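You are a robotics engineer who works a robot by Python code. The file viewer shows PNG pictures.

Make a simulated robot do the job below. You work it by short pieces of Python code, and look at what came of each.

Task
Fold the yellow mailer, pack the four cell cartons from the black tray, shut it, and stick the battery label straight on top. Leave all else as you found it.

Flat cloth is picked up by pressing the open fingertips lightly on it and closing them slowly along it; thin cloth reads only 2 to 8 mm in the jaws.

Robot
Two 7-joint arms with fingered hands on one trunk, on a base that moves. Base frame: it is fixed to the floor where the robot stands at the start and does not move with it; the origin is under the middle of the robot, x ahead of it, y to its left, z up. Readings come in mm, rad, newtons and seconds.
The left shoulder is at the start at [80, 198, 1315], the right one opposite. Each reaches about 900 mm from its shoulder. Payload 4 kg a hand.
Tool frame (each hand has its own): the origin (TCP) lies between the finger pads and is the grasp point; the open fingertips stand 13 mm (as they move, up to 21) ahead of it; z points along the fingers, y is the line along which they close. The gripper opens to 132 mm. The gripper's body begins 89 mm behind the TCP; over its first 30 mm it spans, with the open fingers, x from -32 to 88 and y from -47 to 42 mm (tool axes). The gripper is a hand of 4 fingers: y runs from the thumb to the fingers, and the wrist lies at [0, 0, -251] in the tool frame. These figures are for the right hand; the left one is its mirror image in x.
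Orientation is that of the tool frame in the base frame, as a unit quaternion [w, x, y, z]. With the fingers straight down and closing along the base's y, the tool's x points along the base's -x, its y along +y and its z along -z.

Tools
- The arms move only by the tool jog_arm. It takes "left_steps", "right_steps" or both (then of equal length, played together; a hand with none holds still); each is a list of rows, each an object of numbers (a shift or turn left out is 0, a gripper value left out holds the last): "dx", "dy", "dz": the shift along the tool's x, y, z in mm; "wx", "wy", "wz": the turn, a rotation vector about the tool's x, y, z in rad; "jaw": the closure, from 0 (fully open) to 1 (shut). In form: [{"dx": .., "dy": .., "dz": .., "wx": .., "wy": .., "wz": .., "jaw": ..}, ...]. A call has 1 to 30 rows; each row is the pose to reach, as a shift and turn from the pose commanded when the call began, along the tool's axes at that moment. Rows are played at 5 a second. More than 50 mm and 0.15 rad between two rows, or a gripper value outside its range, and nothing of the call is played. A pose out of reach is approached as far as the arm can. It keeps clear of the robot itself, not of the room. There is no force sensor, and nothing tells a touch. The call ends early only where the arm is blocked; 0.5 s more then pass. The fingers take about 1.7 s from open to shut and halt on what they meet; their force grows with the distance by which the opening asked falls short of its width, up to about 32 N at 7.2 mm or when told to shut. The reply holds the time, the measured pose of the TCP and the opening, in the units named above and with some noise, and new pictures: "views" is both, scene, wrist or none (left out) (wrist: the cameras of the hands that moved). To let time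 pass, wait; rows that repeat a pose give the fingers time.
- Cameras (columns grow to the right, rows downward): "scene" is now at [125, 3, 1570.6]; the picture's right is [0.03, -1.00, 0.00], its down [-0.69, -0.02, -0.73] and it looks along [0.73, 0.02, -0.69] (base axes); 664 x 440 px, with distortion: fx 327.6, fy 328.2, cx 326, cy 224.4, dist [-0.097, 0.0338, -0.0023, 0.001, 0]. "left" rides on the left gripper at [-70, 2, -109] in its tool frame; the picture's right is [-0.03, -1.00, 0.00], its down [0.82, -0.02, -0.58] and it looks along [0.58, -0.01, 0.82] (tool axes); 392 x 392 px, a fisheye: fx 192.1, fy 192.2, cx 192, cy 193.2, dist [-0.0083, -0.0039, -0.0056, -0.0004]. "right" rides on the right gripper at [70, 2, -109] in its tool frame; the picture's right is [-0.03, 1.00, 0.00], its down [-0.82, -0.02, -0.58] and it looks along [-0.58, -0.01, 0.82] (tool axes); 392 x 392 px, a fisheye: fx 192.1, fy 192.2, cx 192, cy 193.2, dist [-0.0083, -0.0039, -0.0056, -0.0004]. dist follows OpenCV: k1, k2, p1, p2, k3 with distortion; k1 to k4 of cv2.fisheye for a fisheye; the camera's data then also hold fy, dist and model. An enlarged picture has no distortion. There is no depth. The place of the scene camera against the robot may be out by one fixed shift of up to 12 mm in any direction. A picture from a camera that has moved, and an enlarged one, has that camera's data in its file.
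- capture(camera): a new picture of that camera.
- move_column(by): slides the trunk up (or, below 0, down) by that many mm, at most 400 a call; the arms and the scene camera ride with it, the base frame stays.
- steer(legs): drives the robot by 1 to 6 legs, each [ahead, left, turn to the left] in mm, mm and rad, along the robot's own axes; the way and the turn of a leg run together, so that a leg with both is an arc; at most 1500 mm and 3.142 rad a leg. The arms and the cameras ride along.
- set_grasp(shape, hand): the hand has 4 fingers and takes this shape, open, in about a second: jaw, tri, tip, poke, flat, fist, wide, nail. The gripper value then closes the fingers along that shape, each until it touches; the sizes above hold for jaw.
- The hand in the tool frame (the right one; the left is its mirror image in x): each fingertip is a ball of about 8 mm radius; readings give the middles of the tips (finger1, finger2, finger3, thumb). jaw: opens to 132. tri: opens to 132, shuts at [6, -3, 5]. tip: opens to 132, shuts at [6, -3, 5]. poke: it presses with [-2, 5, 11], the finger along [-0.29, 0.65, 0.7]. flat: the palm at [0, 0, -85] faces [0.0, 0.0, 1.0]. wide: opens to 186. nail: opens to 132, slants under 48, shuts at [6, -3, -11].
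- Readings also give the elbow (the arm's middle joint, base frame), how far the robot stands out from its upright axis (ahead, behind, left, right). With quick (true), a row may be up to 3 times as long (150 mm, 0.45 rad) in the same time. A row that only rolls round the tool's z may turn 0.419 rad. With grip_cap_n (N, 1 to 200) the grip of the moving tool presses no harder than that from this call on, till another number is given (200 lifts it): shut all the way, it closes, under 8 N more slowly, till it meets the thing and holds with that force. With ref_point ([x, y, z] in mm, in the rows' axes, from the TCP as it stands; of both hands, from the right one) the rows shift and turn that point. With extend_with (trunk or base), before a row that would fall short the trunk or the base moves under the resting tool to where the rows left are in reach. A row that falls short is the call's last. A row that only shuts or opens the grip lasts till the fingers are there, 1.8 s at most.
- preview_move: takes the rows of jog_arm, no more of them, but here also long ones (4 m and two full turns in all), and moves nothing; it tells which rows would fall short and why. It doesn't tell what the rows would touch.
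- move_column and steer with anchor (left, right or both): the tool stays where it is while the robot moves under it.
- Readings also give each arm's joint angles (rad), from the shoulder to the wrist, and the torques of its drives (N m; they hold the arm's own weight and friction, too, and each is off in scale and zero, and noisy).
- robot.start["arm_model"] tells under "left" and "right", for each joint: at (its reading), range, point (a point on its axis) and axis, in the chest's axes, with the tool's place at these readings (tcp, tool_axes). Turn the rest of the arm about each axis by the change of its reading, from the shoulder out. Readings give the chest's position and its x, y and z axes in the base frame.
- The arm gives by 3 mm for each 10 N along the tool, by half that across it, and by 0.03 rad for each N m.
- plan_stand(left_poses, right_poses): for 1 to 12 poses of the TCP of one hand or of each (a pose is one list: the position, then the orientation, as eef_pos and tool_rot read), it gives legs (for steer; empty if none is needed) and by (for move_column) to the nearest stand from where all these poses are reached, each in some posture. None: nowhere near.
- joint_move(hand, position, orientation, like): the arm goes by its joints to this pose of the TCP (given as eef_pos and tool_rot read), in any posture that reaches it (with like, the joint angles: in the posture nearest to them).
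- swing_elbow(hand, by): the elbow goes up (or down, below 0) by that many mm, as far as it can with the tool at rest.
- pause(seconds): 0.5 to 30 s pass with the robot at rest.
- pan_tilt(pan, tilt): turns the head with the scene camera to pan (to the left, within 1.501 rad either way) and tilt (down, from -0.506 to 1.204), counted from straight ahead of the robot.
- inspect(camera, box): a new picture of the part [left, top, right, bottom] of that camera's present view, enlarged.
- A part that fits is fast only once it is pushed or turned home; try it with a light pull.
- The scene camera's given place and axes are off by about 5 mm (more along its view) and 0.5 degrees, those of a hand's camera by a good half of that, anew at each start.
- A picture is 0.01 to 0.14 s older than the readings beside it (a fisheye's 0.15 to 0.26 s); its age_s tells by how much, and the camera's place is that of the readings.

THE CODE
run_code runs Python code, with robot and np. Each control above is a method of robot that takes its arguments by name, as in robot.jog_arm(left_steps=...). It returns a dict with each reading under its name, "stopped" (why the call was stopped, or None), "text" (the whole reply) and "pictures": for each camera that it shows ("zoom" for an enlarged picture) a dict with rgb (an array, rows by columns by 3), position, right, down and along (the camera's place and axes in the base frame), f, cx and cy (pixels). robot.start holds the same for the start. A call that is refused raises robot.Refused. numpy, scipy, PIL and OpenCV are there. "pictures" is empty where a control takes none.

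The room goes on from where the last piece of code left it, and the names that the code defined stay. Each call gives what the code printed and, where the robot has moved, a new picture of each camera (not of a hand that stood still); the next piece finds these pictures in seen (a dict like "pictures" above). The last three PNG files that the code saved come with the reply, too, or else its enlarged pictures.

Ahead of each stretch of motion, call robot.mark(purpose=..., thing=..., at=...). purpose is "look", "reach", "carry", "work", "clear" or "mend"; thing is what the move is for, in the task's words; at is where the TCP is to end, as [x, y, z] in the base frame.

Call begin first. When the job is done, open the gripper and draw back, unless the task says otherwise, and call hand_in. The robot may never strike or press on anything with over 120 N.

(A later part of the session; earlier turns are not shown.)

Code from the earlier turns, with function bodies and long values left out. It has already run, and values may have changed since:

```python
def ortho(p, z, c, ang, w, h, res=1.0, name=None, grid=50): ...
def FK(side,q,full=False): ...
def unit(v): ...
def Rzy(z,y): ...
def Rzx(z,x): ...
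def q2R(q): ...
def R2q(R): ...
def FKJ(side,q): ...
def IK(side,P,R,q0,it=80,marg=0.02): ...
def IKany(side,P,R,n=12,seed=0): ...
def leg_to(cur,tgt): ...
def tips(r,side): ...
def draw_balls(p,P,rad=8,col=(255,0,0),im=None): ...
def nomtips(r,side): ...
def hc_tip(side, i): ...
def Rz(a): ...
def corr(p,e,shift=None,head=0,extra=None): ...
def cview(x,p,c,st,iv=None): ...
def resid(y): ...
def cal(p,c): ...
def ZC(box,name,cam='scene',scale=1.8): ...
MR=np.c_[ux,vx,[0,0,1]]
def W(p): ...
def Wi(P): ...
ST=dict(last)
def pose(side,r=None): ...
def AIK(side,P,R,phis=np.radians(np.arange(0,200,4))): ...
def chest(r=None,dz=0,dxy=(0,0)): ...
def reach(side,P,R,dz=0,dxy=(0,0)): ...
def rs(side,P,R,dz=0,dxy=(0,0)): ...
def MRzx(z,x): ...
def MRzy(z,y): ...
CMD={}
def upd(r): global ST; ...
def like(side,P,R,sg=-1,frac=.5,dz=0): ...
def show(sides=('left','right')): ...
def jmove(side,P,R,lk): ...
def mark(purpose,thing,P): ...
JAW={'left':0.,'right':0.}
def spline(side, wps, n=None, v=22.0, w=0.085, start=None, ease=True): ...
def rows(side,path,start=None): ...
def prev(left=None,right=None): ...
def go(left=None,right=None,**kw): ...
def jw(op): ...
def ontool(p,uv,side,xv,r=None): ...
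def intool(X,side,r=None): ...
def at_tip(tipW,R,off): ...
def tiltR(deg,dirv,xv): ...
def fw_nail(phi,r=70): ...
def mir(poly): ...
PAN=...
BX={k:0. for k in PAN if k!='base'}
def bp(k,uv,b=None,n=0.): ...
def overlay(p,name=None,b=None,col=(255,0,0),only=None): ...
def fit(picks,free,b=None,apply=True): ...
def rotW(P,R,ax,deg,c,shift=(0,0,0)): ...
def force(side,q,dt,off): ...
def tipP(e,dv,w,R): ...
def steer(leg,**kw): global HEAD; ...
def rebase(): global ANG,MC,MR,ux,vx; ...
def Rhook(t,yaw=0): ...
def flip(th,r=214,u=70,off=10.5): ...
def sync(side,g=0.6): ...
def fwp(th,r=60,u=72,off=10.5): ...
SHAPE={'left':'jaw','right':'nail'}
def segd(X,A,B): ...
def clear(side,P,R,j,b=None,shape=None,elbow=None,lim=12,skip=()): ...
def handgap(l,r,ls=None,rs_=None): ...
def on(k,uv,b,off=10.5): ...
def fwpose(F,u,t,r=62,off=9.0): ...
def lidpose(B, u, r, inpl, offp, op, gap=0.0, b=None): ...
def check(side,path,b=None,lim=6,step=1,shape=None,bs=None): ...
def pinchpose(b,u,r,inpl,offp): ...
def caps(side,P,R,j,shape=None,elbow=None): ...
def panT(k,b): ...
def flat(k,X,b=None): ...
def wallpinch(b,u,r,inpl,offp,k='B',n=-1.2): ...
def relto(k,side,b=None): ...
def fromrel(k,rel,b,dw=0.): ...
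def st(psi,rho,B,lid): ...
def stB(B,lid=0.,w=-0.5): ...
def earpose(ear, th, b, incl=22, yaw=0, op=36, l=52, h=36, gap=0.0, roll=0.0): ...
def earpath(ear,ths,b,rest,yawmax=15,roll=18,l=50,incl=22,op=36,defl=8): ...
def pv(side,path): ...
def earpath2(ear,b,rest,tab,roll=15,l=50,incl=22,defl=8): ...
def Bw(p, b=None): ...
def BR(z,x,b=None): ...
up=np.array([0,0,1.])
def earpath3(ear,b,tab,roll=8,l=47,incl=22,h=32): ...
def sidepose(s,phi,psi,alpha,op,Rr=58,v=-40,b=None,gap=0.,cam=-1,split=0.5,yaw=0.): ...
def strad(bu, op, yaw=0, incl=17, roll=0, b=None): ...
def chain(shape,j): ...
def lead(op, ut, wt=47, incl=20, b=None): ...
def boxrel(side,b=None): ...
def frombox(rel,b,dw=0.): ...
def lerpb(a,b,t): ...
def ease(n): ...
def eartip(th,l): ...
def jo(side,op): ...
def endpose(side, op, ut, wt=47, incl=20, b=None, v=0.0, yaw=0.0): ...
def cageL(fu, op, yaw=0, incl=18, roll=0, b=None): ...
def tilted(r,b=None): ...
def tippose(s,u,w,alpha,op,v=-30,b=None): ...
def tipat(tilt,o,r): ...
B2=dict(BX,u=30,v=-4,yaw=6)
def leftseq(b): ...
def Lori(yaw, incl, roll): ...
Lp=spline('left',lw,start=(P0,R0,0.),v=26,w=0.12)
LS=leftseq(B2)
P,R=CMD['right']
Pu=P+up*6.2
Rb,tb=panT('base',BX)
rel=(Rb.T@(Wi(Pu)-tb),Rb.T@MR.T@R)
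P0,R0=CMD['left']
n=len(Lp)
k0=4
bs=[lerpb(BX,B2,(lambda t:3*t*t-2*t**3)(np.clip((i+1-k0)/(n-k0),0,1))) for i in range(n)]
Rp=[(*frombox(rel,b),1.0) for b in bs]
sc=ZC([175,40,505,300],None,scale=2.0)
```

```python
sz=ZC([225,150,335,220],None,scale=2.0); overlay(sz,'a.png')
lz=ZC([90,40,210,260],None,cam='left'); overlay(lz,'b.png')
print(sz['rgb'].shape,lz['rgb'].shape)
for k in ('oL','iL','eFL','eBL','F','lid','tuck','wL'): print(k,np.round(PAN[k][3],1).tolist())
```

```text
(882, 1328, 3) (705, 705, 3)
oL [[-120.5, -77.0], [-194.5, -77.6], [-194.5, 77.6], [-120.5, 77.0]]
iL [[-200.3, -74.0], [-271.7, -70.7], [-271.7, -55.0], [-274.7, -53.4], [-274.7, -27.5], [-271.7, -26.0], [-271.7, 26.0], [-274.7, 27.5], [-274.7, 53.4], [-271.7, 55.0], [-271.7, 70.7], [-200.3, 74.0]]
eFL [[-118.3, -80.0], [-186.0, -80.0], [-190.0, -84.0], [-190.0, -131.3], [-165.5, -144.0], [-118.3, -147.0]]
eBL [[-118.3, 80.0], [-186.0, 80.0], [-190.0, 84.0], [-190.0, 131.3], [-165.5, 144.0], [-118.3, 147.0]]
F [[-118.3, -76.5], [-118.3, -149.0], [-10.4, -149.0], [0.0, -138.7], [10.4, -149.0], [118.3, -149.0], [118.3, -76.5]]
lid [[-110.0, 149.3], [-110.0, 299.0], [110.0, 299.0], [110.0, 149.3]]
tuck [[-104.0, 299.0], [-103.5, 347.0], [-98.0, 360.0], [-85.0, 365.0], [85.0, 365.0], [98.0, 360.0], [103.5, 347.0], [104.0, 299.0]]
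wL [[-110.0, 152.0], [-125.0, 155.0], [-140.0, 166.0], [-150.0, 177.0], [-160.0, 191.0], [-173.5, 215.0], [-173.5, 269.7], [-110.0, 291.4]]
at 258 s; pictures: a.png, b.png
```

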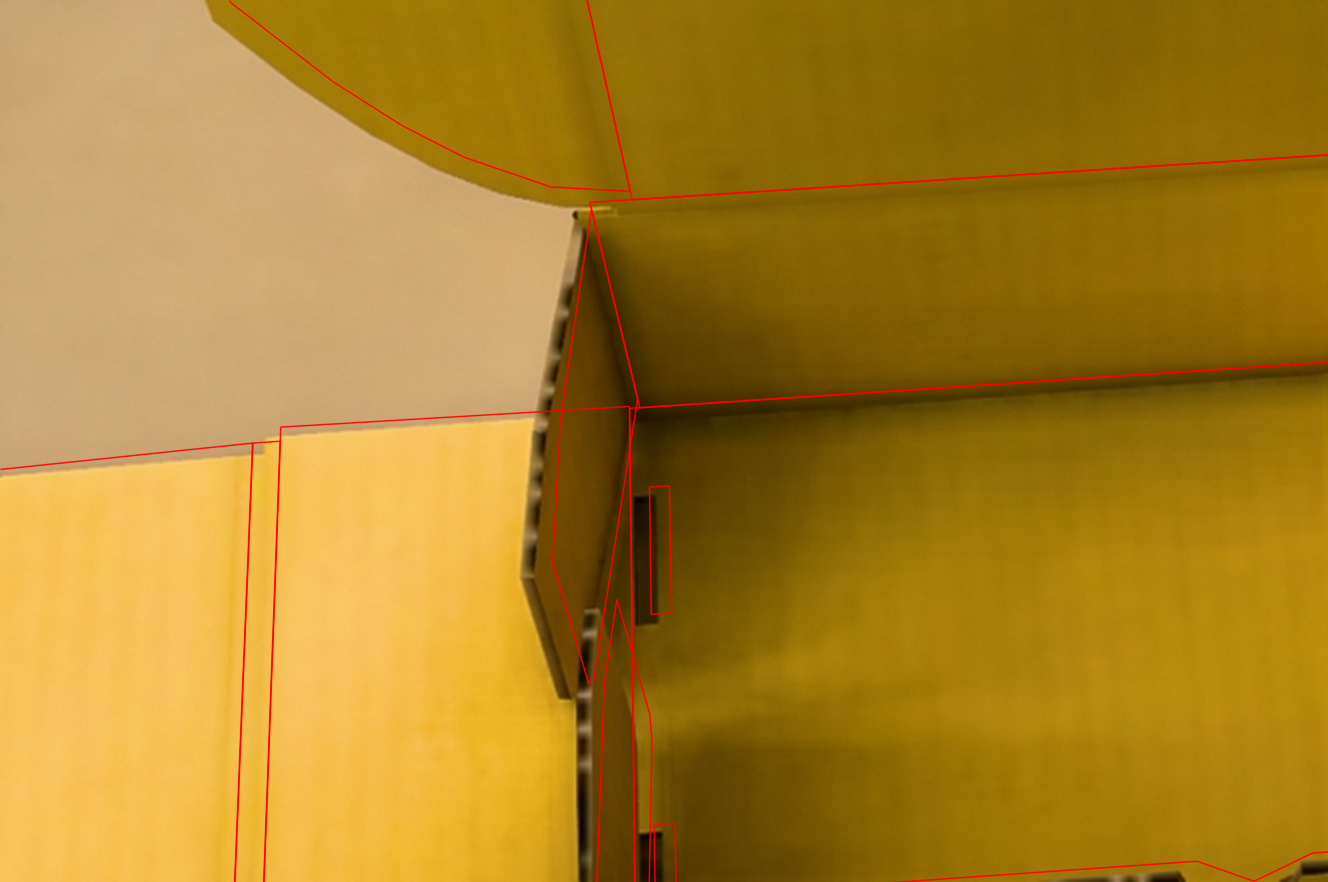

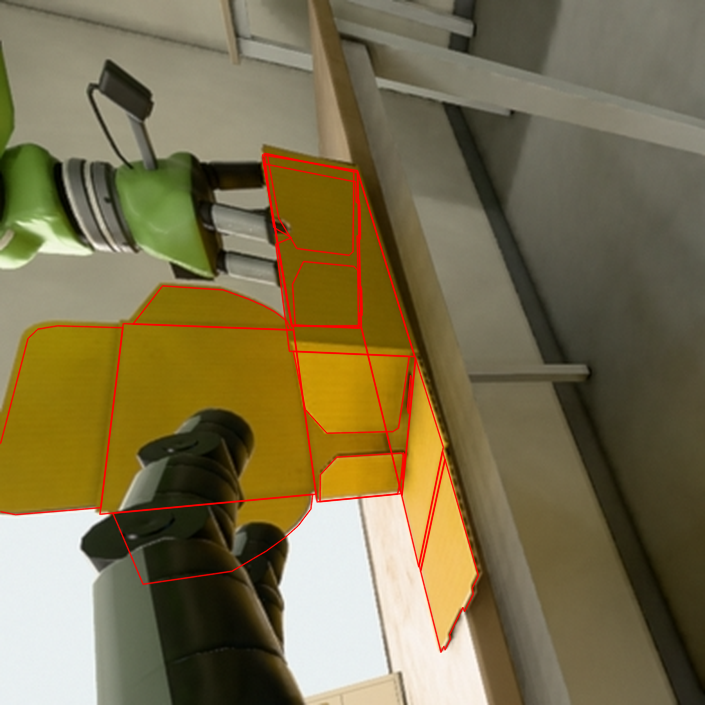

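```python
BX.update(u=27.8,v=-6.0)
P,R=CMD['right']
H=tippose(1,0,2+22*np.cos(np.radians(72)),72,6,v=-10)
w1=(P+up*3,R,jw(30))
wps=[(P+up*40,R,jw(30)),tippose(1,88,97,88,26,v=-22),tippose(1,35,85,78,12,v=-14),tippose(1,2,30,72,6,v=-10),H]
Rp=[(P,R,jw(30))]*2+spline('right',wps,start=(P,R,jw(30)),v=24)
print(len(Rp),pv('right',Rp)); check('right',Rp,lim=7)
LS=leftseq(BX)
S0=LS[0][1]
lw=[(W((-238,-178,-50)),Lori(24,16,90),jw(62)),(W((-234,-135,-71)),Lori(17,14,90),jw(58)),S0]
Lq=spline('left',lw,n=len(Rp)-2); Lq=[(*CMD['left'],JAW['left'])]*2+Lq
print(pv('left',Lq)); check('left',Lq,lim=9)
```

```text
13 every row is in reach
   right 12 {'base:tip-': -6, 'base:mid-': 4, 'table:tip-': -3}
every row is in reach
   left 12 {'iL:mid+': 6}
at 258 s; pictures: scene
```

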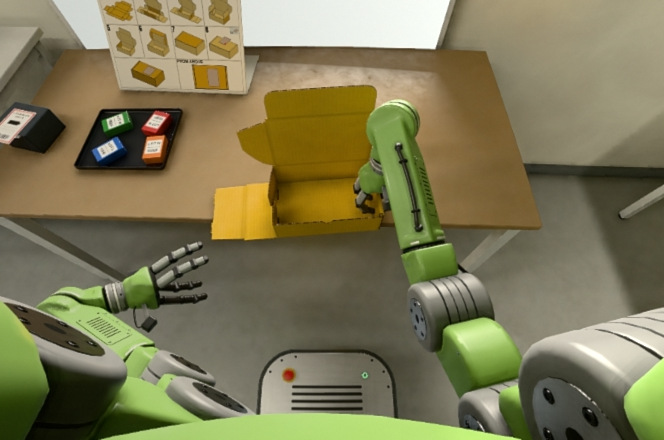

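```python
mark('clear','right wall of the mailer',P)
go(right=[(P,R,jw(32)),(P,R,jw(32))])
show(); print(ST['right_fingertips'])
rz=ZC([130,80,250,300],'c.png',cam='right')
```

```text
left tcp [-241.5 -194.4   15.6] err [-1.5  0.6  0.6] rot [1. 5. 3.] open 131.5 q [1.13, -0.51, 0.92, 0.99, 2.33, -2.87, -0.62] tq [-0.26, 5.81, 12.92, 4.91, 0.65, 1.05, -0.1]
   tips [[-207.1, -188.0, 83.1], [-226.0, -157.2, 80.8], [-268.2, -196.9, -55.8], [-249.0, -226.5, -53.1]]
right tcp [146.9 -15.6  27.2] err [-1.3 -0.3  0.7] rot [-6. -1. -2.] open 29.4 q [-0.19, -0.16, 0.98, 1.04, 0.89, -2.37, -0.56] tq [0.69, 11.81, 9.53, 5.26, -0.13, -0.13, 0.06]
   tips [[136.8, -34.8, 27.0], [132.9, 0.7, 26.4], [159.7, 3.4, 25.5], [163.1, -32.5, 26.2]]
[[18.1, 12.0, 0.3], [-17.6, 12.2, 0.7], [-17.6, -14.7, 1.6], [18.5, -14.4, 1.1]]
at 259 s; pictures: scene, right, c.png
```

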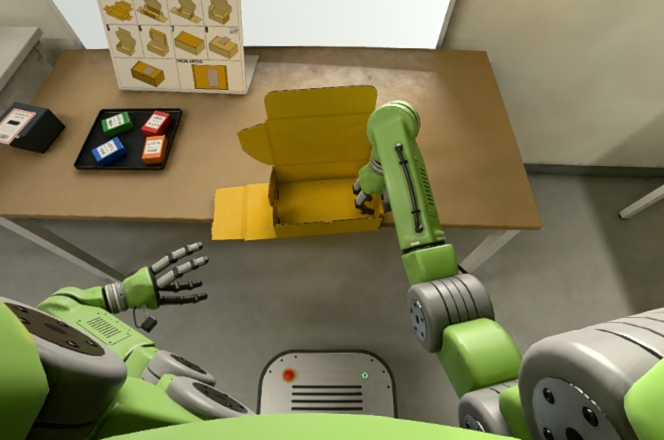

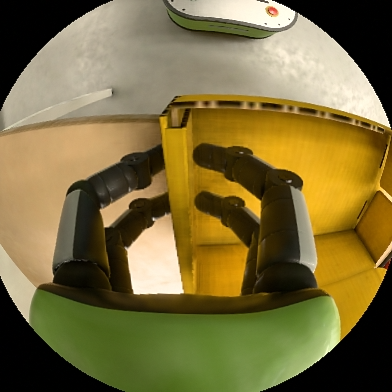

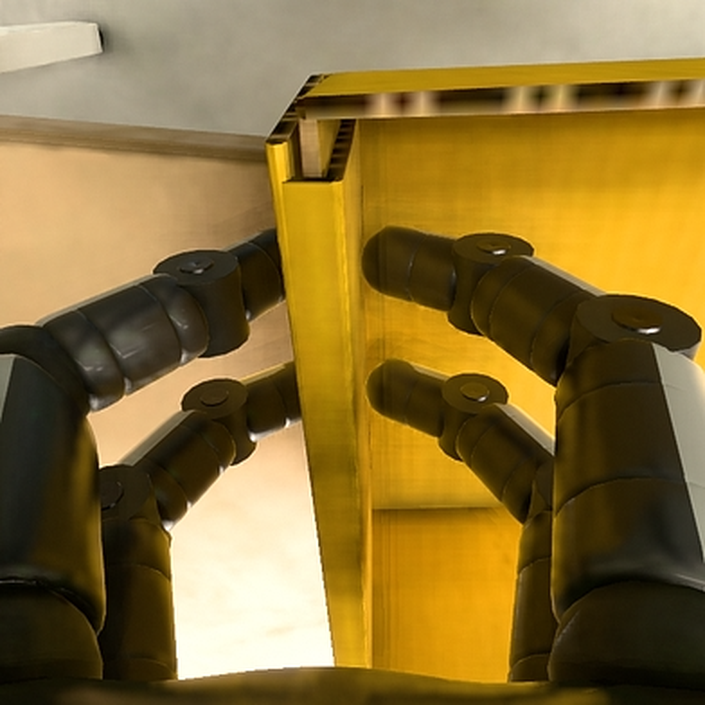

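```python
wps=[(P+up*40,R,jw(44)),tippose(1,84,98,88,40,v=-22),tippose(1,30,85,78,16,v=-14),tippose(1,2,30,72,6,v=-10),H]
Rp=[(P,R,jw(44))]*2+spline('right',wps,start=(P,R,jw(44)),n=16)
Lq=spline('left',lw,n=16); Lq=[(*CMD['left'],JAW['left'])]*2+Lq
check('right',Rp,lim=7)
mark('reach','base and left flap of the mailer',H[0])
go(left=Lq,right=Rp)
show(); print(ST['right_fingertips'])
sc=ZC([175,40,505,300],None,scale=2.0); overlay(sc,'a.png')
```

```text
right 16 {'base:tip-': 4, 'table:tip-': 7}
   right 17 {'base:tip-': -6, 'base:mid-': 4, 'table:tip-': -3}
left tcp [-232.1  -96.1  -69. ] err [-0.6 -0.5 -0.9] rot [ 0. -5.  2.] open 57.6 q [0.81, 0.71, -0.18, 0.29, 1.8, -2.26, -1.65] tq [-0.16, 14.45, 11.21, 3.33, 0.62, -0.01, -0.01]
   tips [[-214.2, -109.9, -34.1], [-222.9, -75.1, -35.6], [-239.0, -79.2, -105.7], [-230.9, -114.4, -105.7]]
right tcp [ 40.6 -15.2  15.7] err [-0.3 -0.5  5.3] rot [ 3. -3.  3.] open 5.5 q [-0.26, -0.1, 0.91, 0.97, 1.04, -2.13, -0.6] tq [1.02, 8.05, 5.32, 1.71, -0.74, -0.4, 0.11]
   tips [[30.7, -34.7, 14.6], [26.5, 1.3, 14.4], [46.6, 3.7, 8.0], [48.8, -33.0, 10.1]]
[[18.3, 11.0, 4.6], [-17.9, 11.2, 5.0], [-18.2, -10.0, 4.9], [18.6, -7.7, 3.4]]
at 264 s; pictures: scene, right, left, a.png
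```

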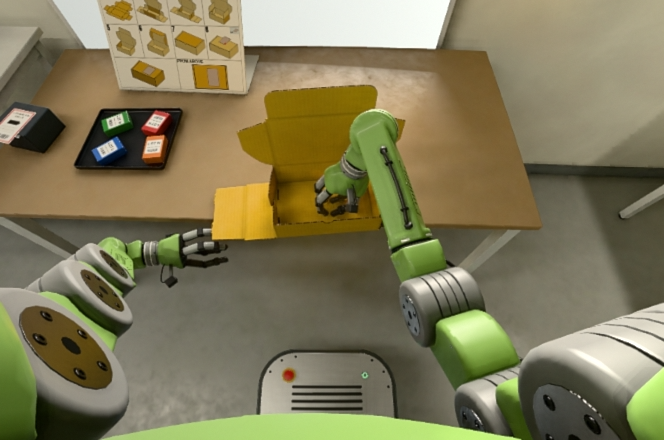

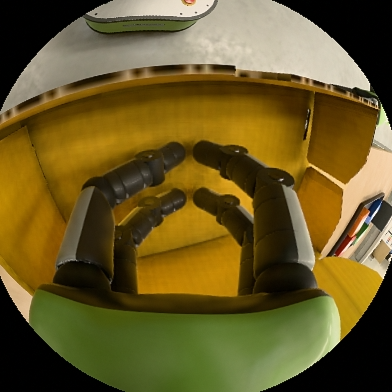

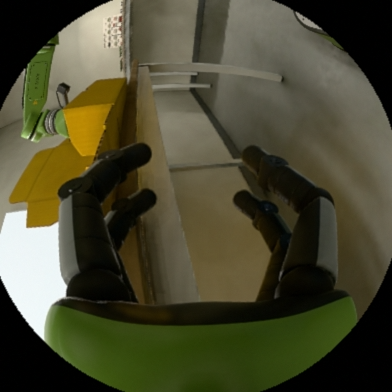

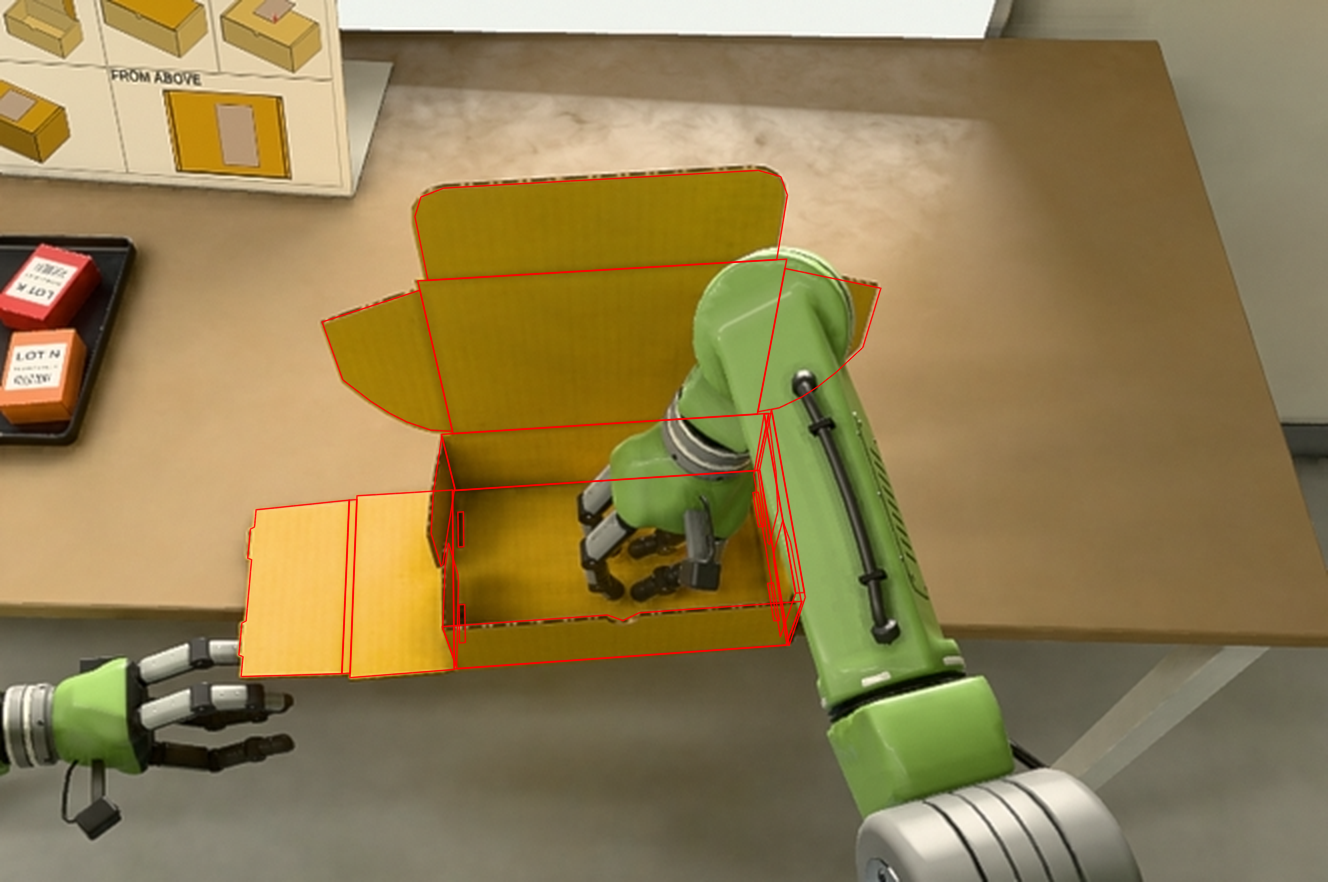

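```python
LS=leftseq(BX)
wps=[p for nm,p,bb in LS[1:7]]
Lq=spline('left',wps,n=24)
print(pv('left',Lq))
check('left',Lq,b=dict(BX,oL=140),lim=4)
mark('work','left side wall of the mailer',wps[-1][0])
go(left=Lq)
show()
b=dict(BX,oL=90)
sc=ZC([175,40,505,300],None,scale=2.0); overlay(sc,'a.png',b)
```

```text
every row is in reach
   left 8 {'table:tip-': 3}
   left 9 {'table:tip-': 0}
   left 10 {'table:tip-': -3}
left tcp [-129.9  -45.5  110.6] err [-0.6  1.1 -0.3] rot [ 4. -2.  2.] open 58.0 q [0.35, -0.22, 0.96, 1.18, 1.95, -2.67, -0.39] tq [-0.09, 10.33, 15.83, 5.54, 0.76, 1.11, -0.05]
   tips [[-97.8, -60.1, 132.6], [-102.4, -24.9, 132.6], [-155.2, -30.2, 81.3], [-150.3, -65.7, 81.2]]
right tcp [ 40.2 -15.3  16.6] err [-0.6 -0.7  6.2] rot [ 4. -3.  0.] open 5.4 q [-0.26, -0.09, 0.9, 0.97, 1.04, -2.12, -0.61] tq [1.4, 6.08, 4.3, 1.05, -0.92, -0.71, 0.04]
   tips [[30.4, -34.8, 15.5], [26.2, 1.2, 15.3], [47.0, 3.7, 8.2], [50.5, -33.9, 9.1]]
at 269 s; pictures: scene, left, a.png
```

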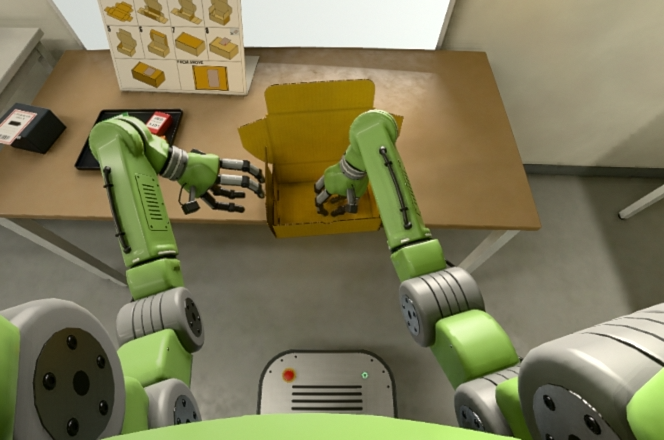

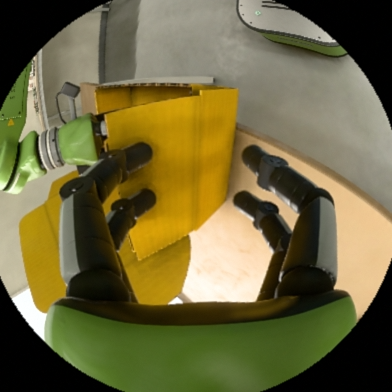

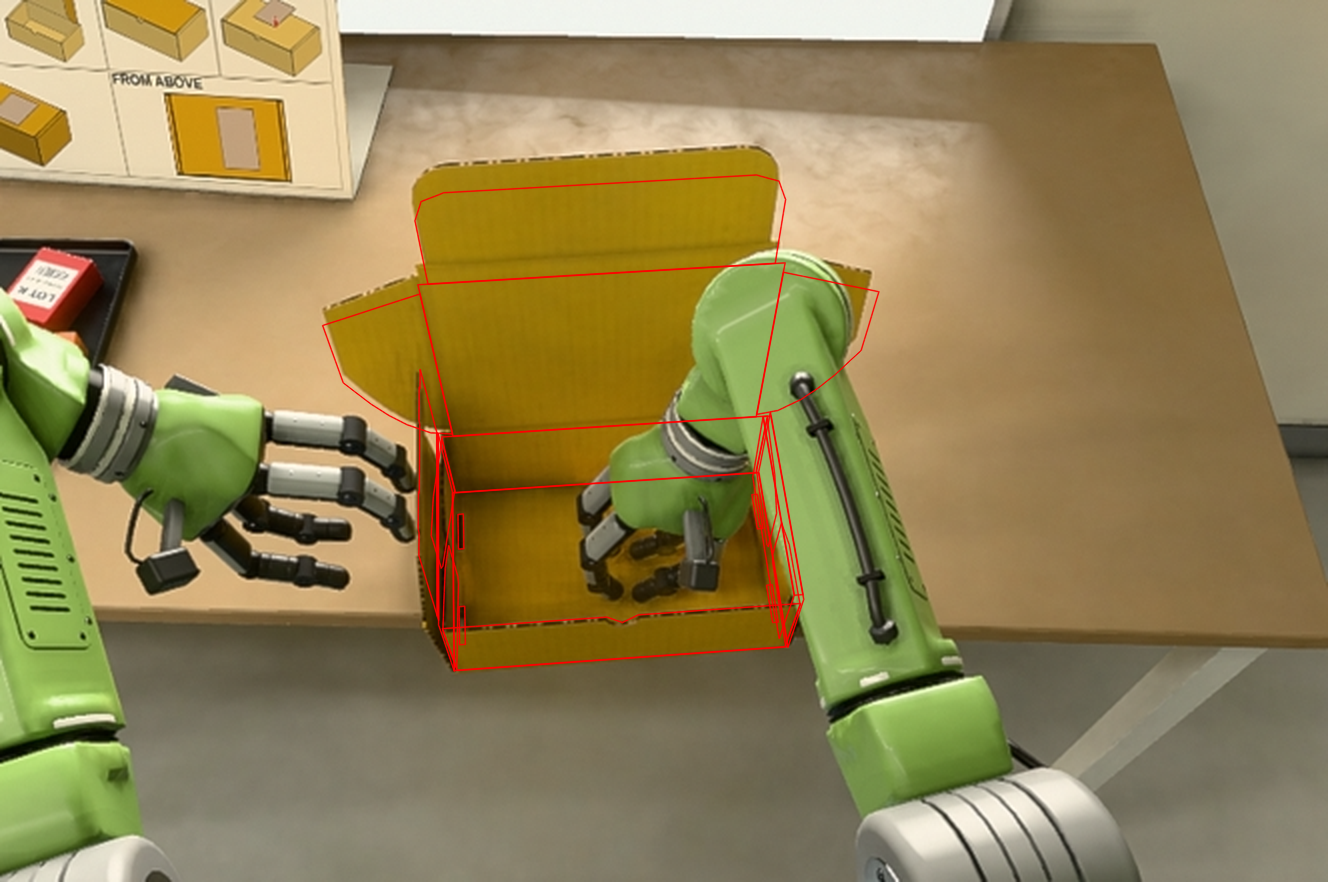

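```python
sz=ZC([245,135,305,240],'a.png',scale=2.0)
lz=ZC([80,60,270,300],'b.png',cam='left')
rz=ZC([270,70,392,290],'c.png',cam='right')
```

```text
at 269 s; pictures: a.png, b.png, c.png
```

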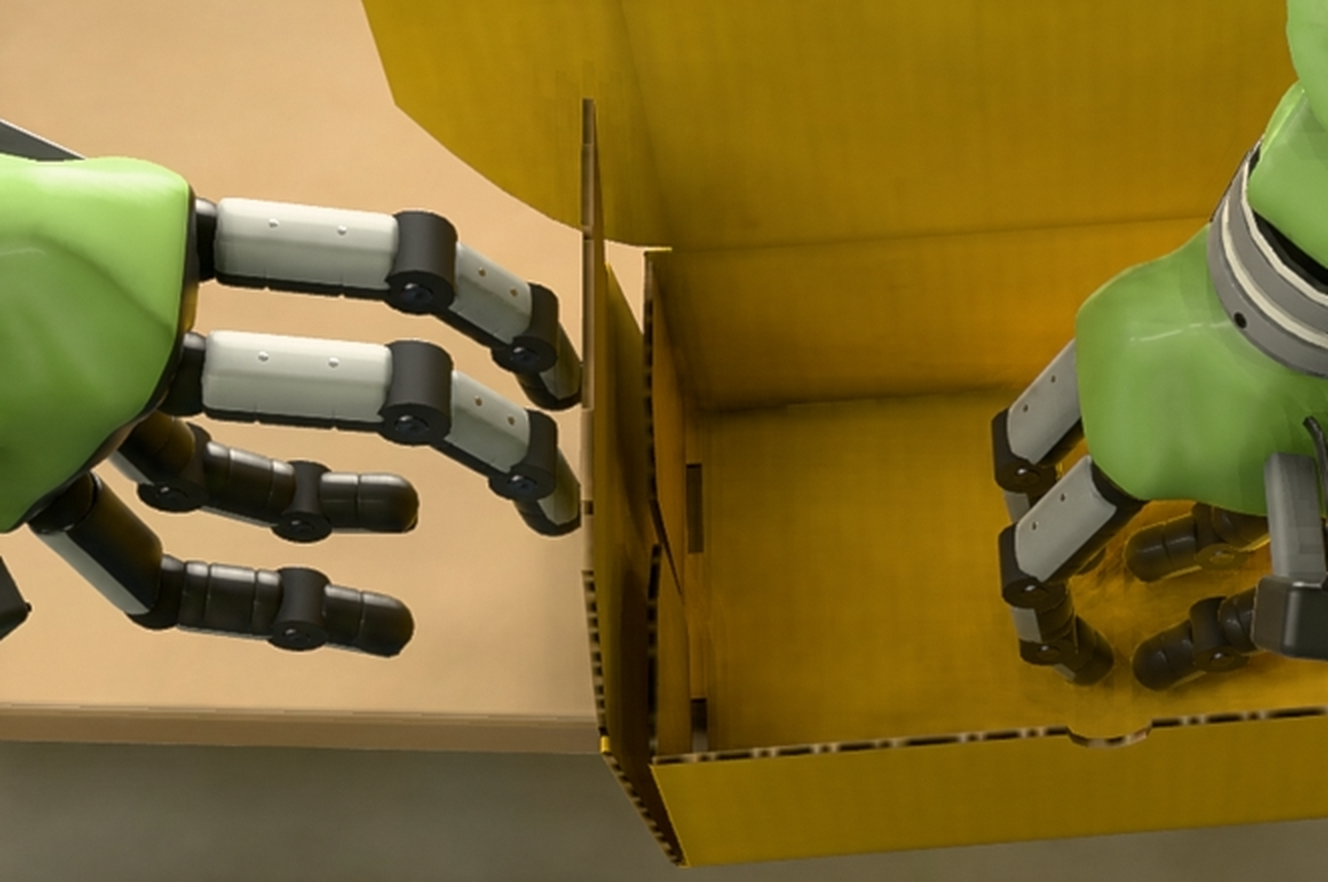

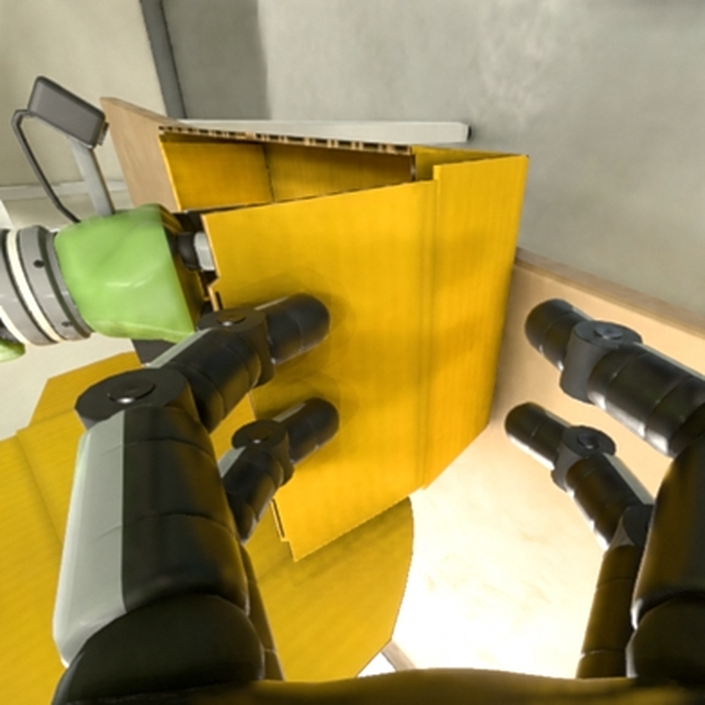

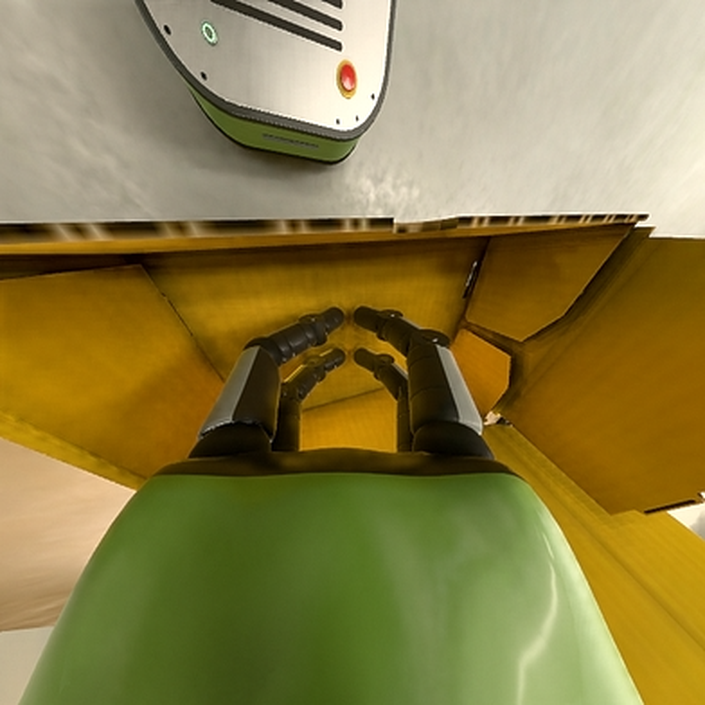

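```python
b=fit([(sz,'B',(-118.3,149),(648,251)),(sz,'F',(-118.3,-149),(652,767)),(sz,'oL',(-120.5,-77),(683,864)),(sz,'oL',(-194.5,-77.6),(604,750)),(sz,'iL',(-271.7,70.7),(588,99)),(sz,'iL',(-271.7,-70.7),(588,570)),(sz,'F',(0,-138.7),(1112,742)),
 (sc,'lid',(-110,299),(417,265)),(sc,'lid',(110,299),(777,241)),(sc,'wL',(-173.5,269.7),(324,310)),(sc,'wR',(173.5,269.7),(871,271)),(sc,'B',(118.3,76.5),(757,470))][:-1],['u','v','yaw','B','F','lid','oL','iL','wL'],b=dict(BX,oL=84),apply=False)
overlay(sz,'a.png',b); overlay(sc,'b.png',b); overlay(lz,'c.png',b)
```

```text
{'u': 28.4, 'v': -5.2, 'yaw': 6.5, 'B': 86.7, 'F': 85.3, 'lid': -0.3, 'oL': 82.2, 'iL': 15.7, 'wL': 1.2} res [-3, 0, 1, -2, 0, 0, 0, 0, -1, -2, 1, 2, 1, 2, 0, -1, 3, -1, -1, 0, 2, 1]
at 269 s; pictures: a.png, b.png, c.png
```

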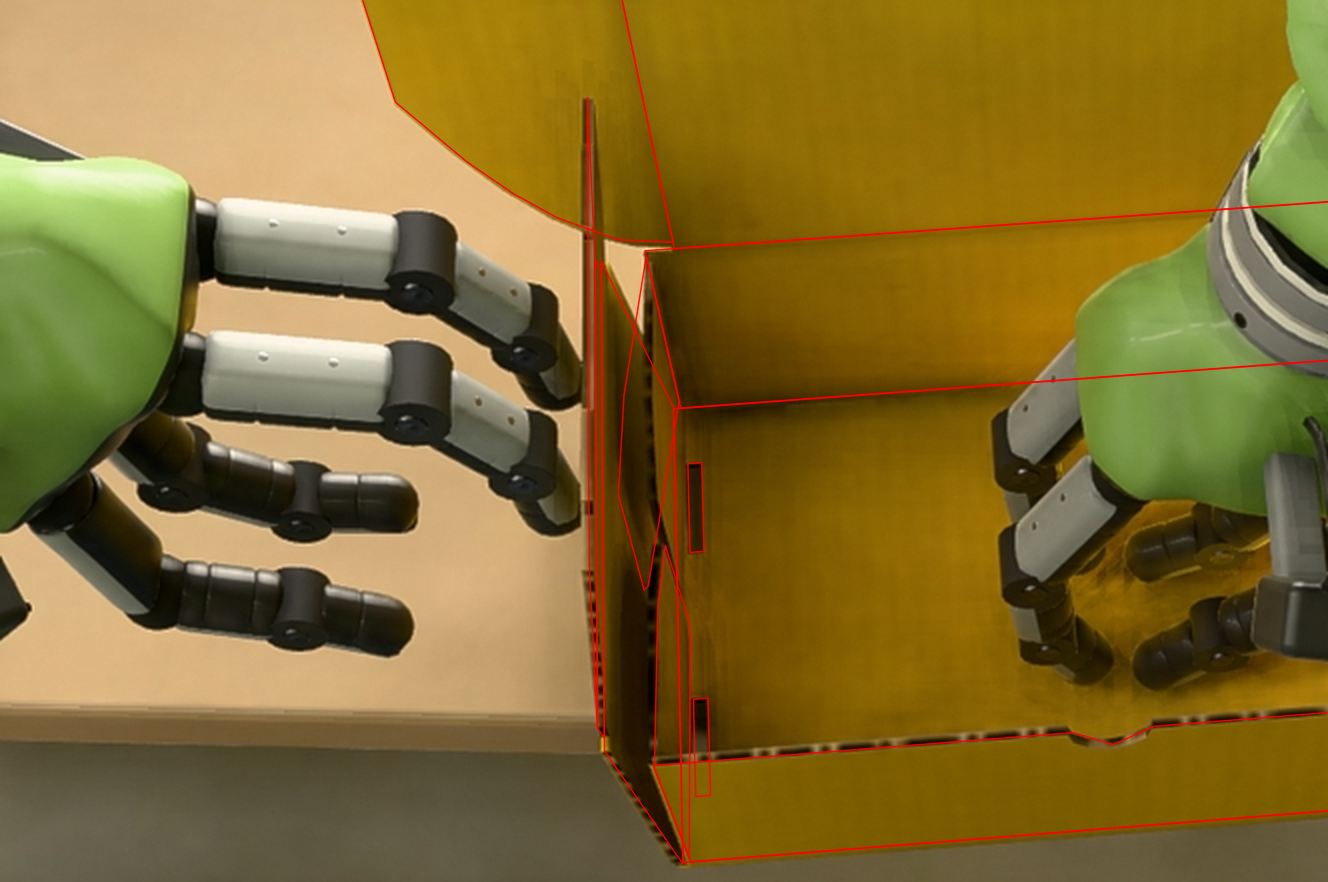

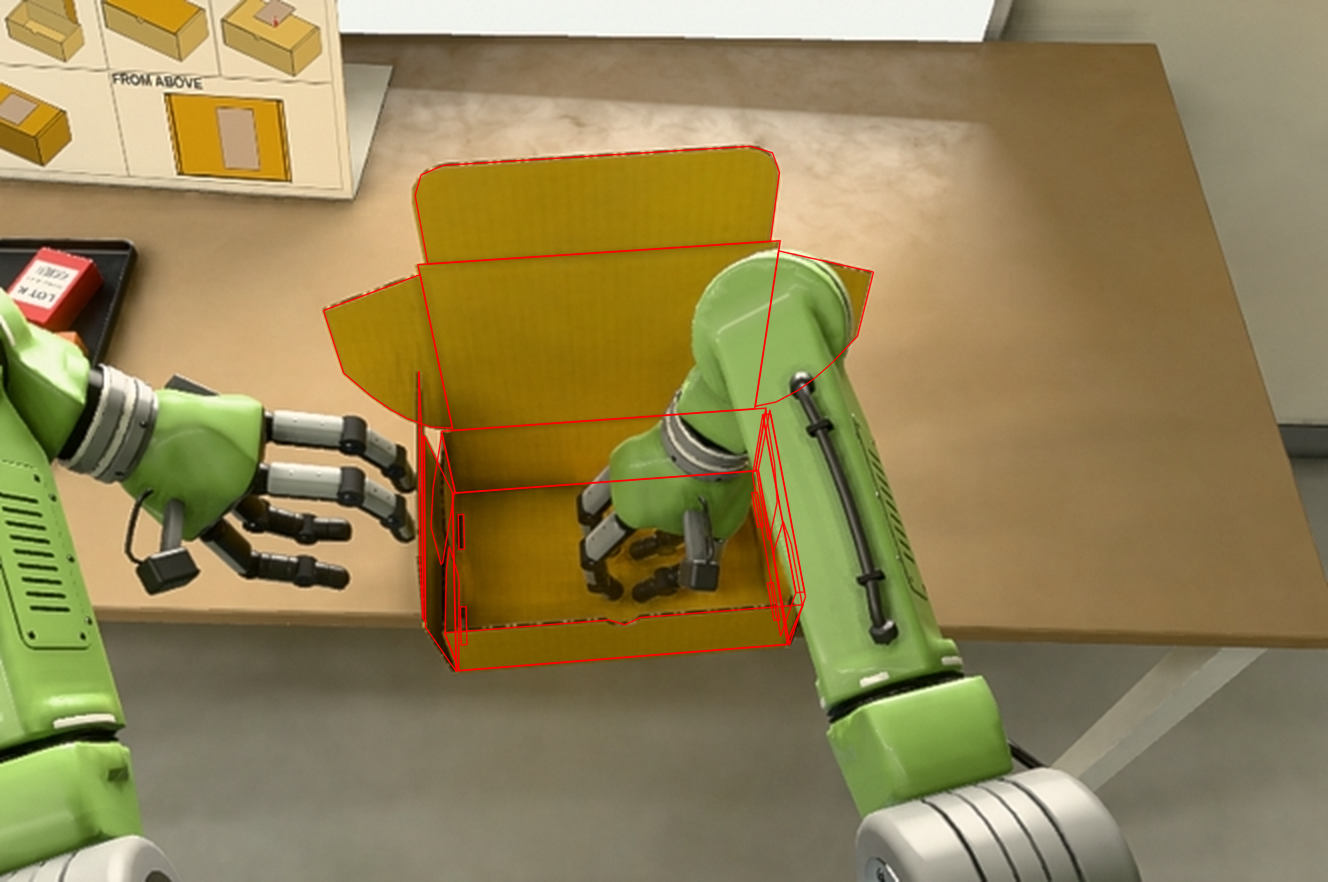

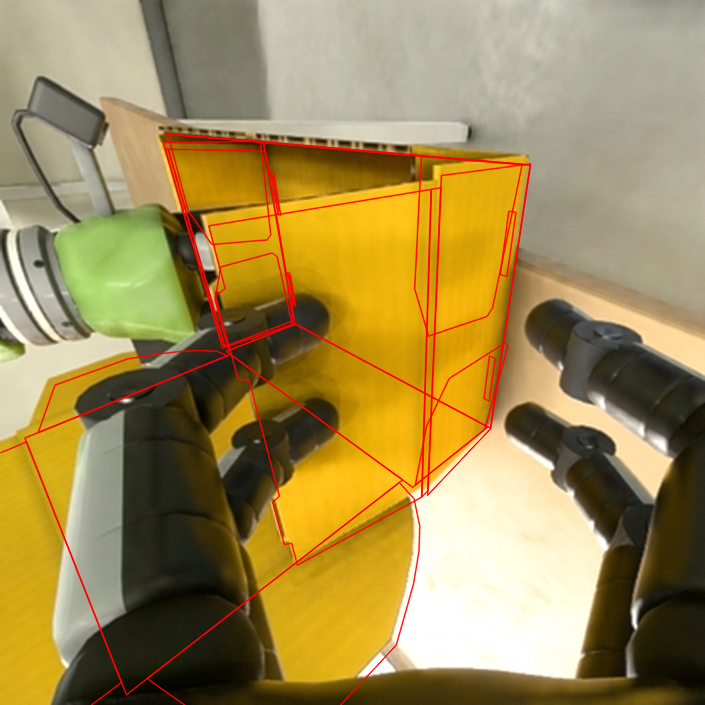

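```python
BX.update({k:b[k] for k in('u','v','yaw','B','F')}); BX['eBL']=89
LS=leftseq(BX)
wps=[p for nm,p,bb in LS[7:13]]
Lq=spline('left',wps,n=20)
print(pv('left',Lq)); check('left',Lq,b=dict(BX,oL=0),lim=4)
print([handgap(p,(*CMD['right'],JAW['right']))[0] for p in Lq[::3]])
mark('work','left inner wall of the mailer',wps[-1][0])
go(left=Lq)
show()
sz=ZC([245,135,335,240],'a.png',scale=2.0)
lz=ZC([80,60,270,300],'b.png',cam='left')
rz=ZC([250,70,392,290],'c.png',cam='right')
```

```text
every row is in reach
[116, 103, 86, 67, 50, 40, 38]
left tcp [-73.3 -40.9  51.4] err [-1.   0.   0.8] rot [-0. -5. -2.] open 58.4 q [0.03, -0.19, 0.77, 1.37, 1.38, -2.44, -0.42] tq [0.11, 8.3, 13.83, 5.4, -0.06, -0.06, -0.03]
   tips [[-34.2, -54.2, 62.0], [-39.3, -18.7, 62.8], [-107.2, -26.8, 31.7], [-102.2, -62.2, 31.4]]
right tcp [ 39.9 -15.1  15.5] err [-1.  -0.4  5.1] rot [ 5. -1.  0.] open 6.7 q [-0.26, -0.09, 0.9, 0.97, 1.03, -2.12, -0.61] tq [1.07, 6.85, 4.36, 1.28, -0.86, -0.74, 0.04]
   tips [[30.0, -34.6, 14.4], [25.9, 1.4, 14.3], [46.6, 3.9, 7.1], [49.8, -31.7, 8.2]]
at 274 s; pictures: scene, left, a.png, b.png, c.png
```

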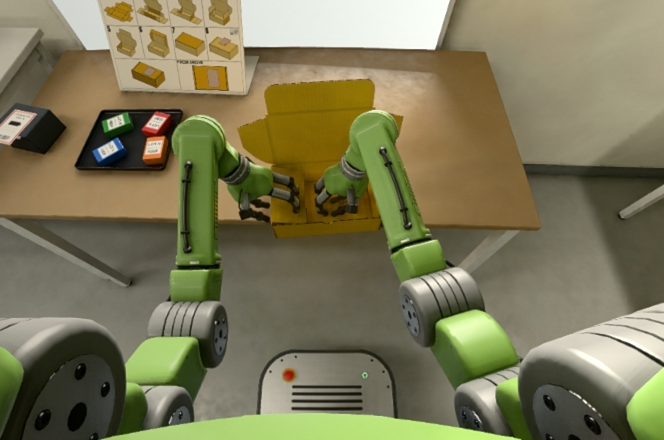

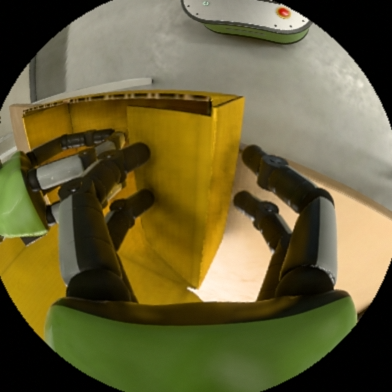

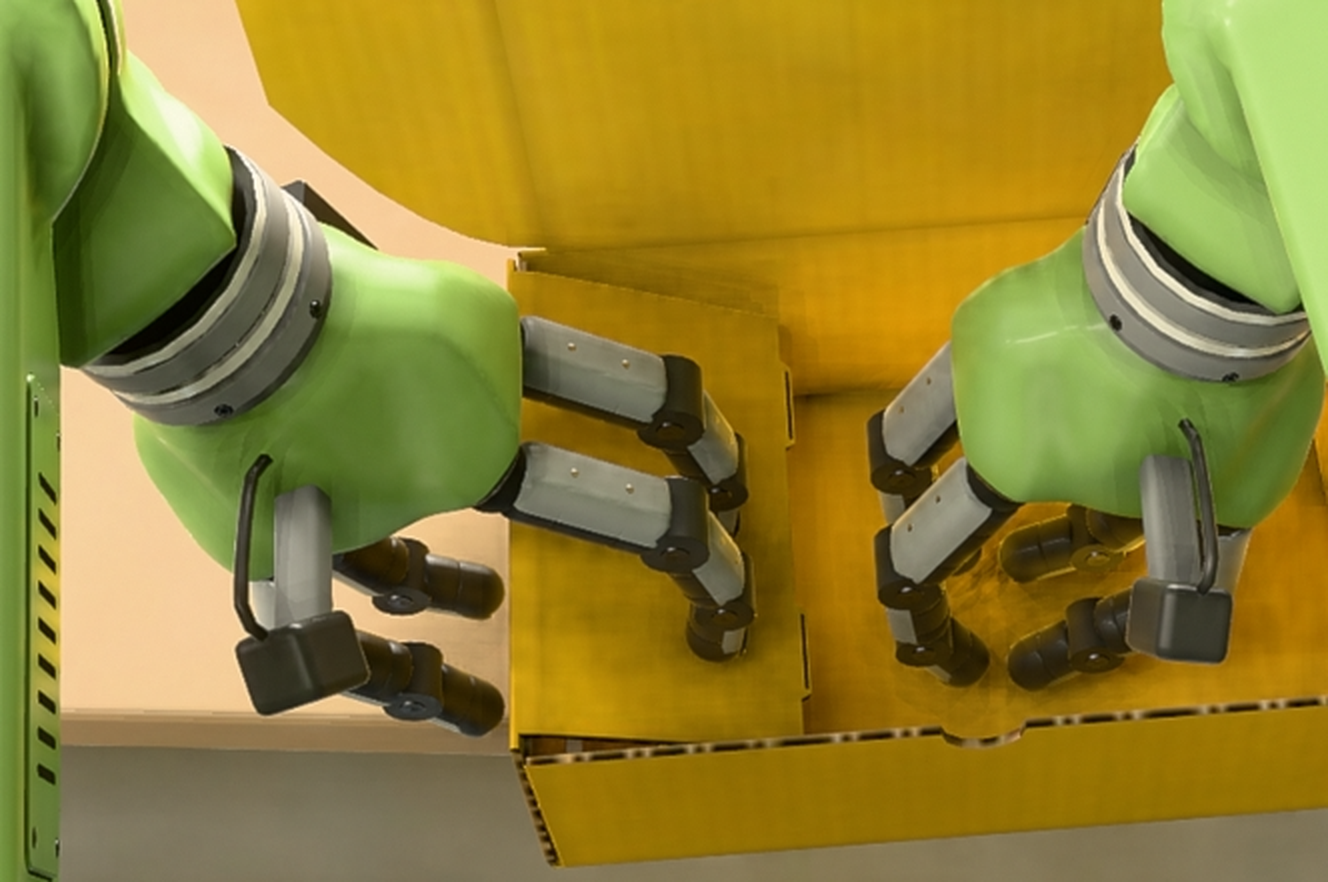

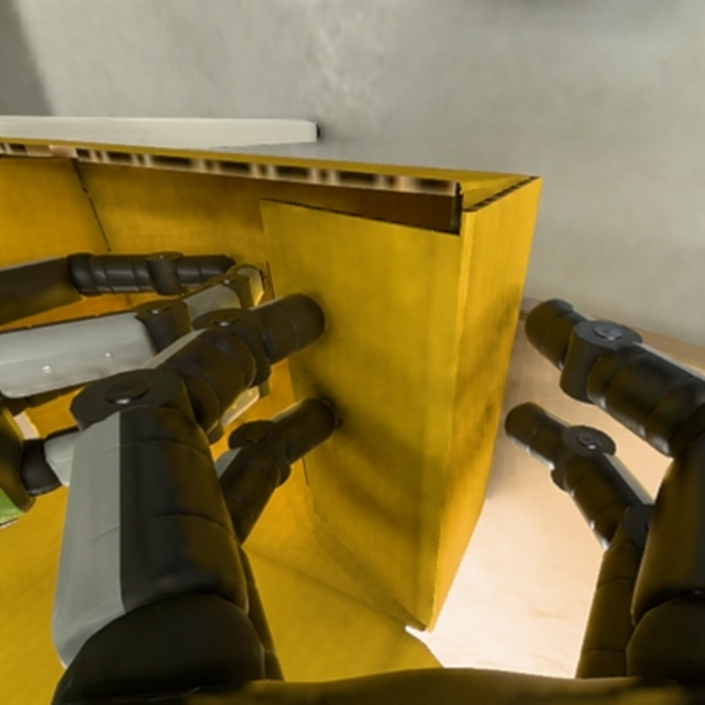

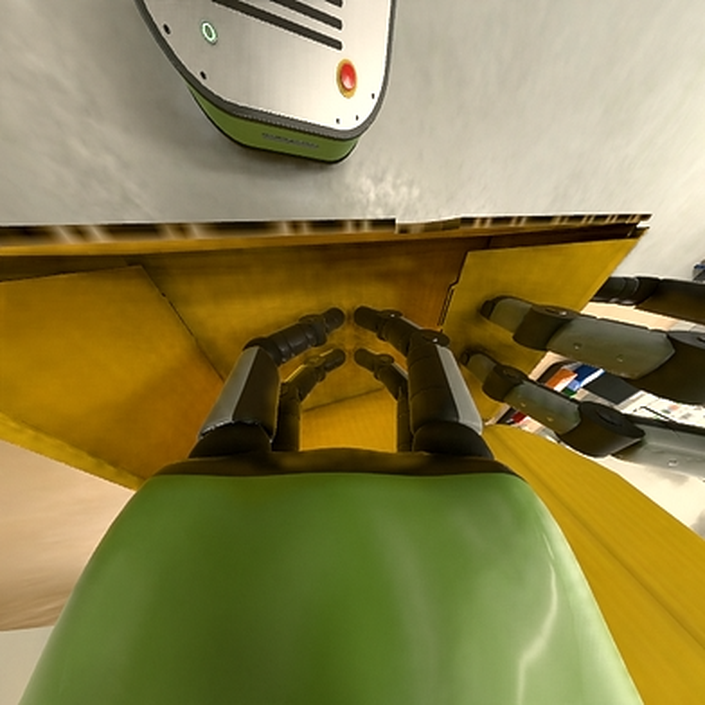

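```python
wps=[tippose(-1,*a,v=-24) for a in [(71,50,72,47.5),(76,40,78,40.5),(86,31,84,29.5)]]
Lq=spline('left',wps,n=9)
mark('work','left inner wall of the mailer',wps[-1][0])
go(left=Lq,grip_cap_n=10)
show(); print([np.round(flat('base',t),1).tolist() for t in tips(ST,'left')])
sz=ZC([245,135,335,240],'a.png',scale=2.0)
lz=ZC([120,70,270,300],'b.png',cam='left')
rz=ZC([270,100,350,220],'c.png',cam='right')
```

```text
left tcp [-78.9 -41.4  33.5] err [-1.6  0.  -0.4] rot [-3.  3. -0.] open 27.3 q [-0.16, -0.15, 0.77, 1.34, 1.1, -2.51, -0.3] tq [-0.89, 9.87, 15.65, 5.48, 0.52, 0.64, -0.1]
   tips [[-59.3, -56.9, 32.4], [-63.0, -21.4, 32.2], [-98.6, -26.0, 27.6], [-94.6, -62.3, 28.3]]
right tcp [ 39.7 -14.8  16. ] err [-1.2 -0.2  5.6] rot [ 3. -3.  3.] open 5.8 q [-0.26, -0.09, 0.9, 0.97, 1.04, -2.12, -0.61] tq [0.52, 6.26, 3.78, 1.14, -0.9, -0.62, 0.06]
   tips [[29.8, -34.3, 14.9], [25.6, 1.6, 14.7], [46.4, 4.2, 7.6], [49.4, -32.2, 8.0]]
[[-93.1, -41.4, 32.4], [-92.6, -5.7, 32.2], [-128.5, -6.2, 27.6], [-128.7, -42.8, 28.3]]
at 276 s; pictures: scene, left, a.png, b.png, c.png
```

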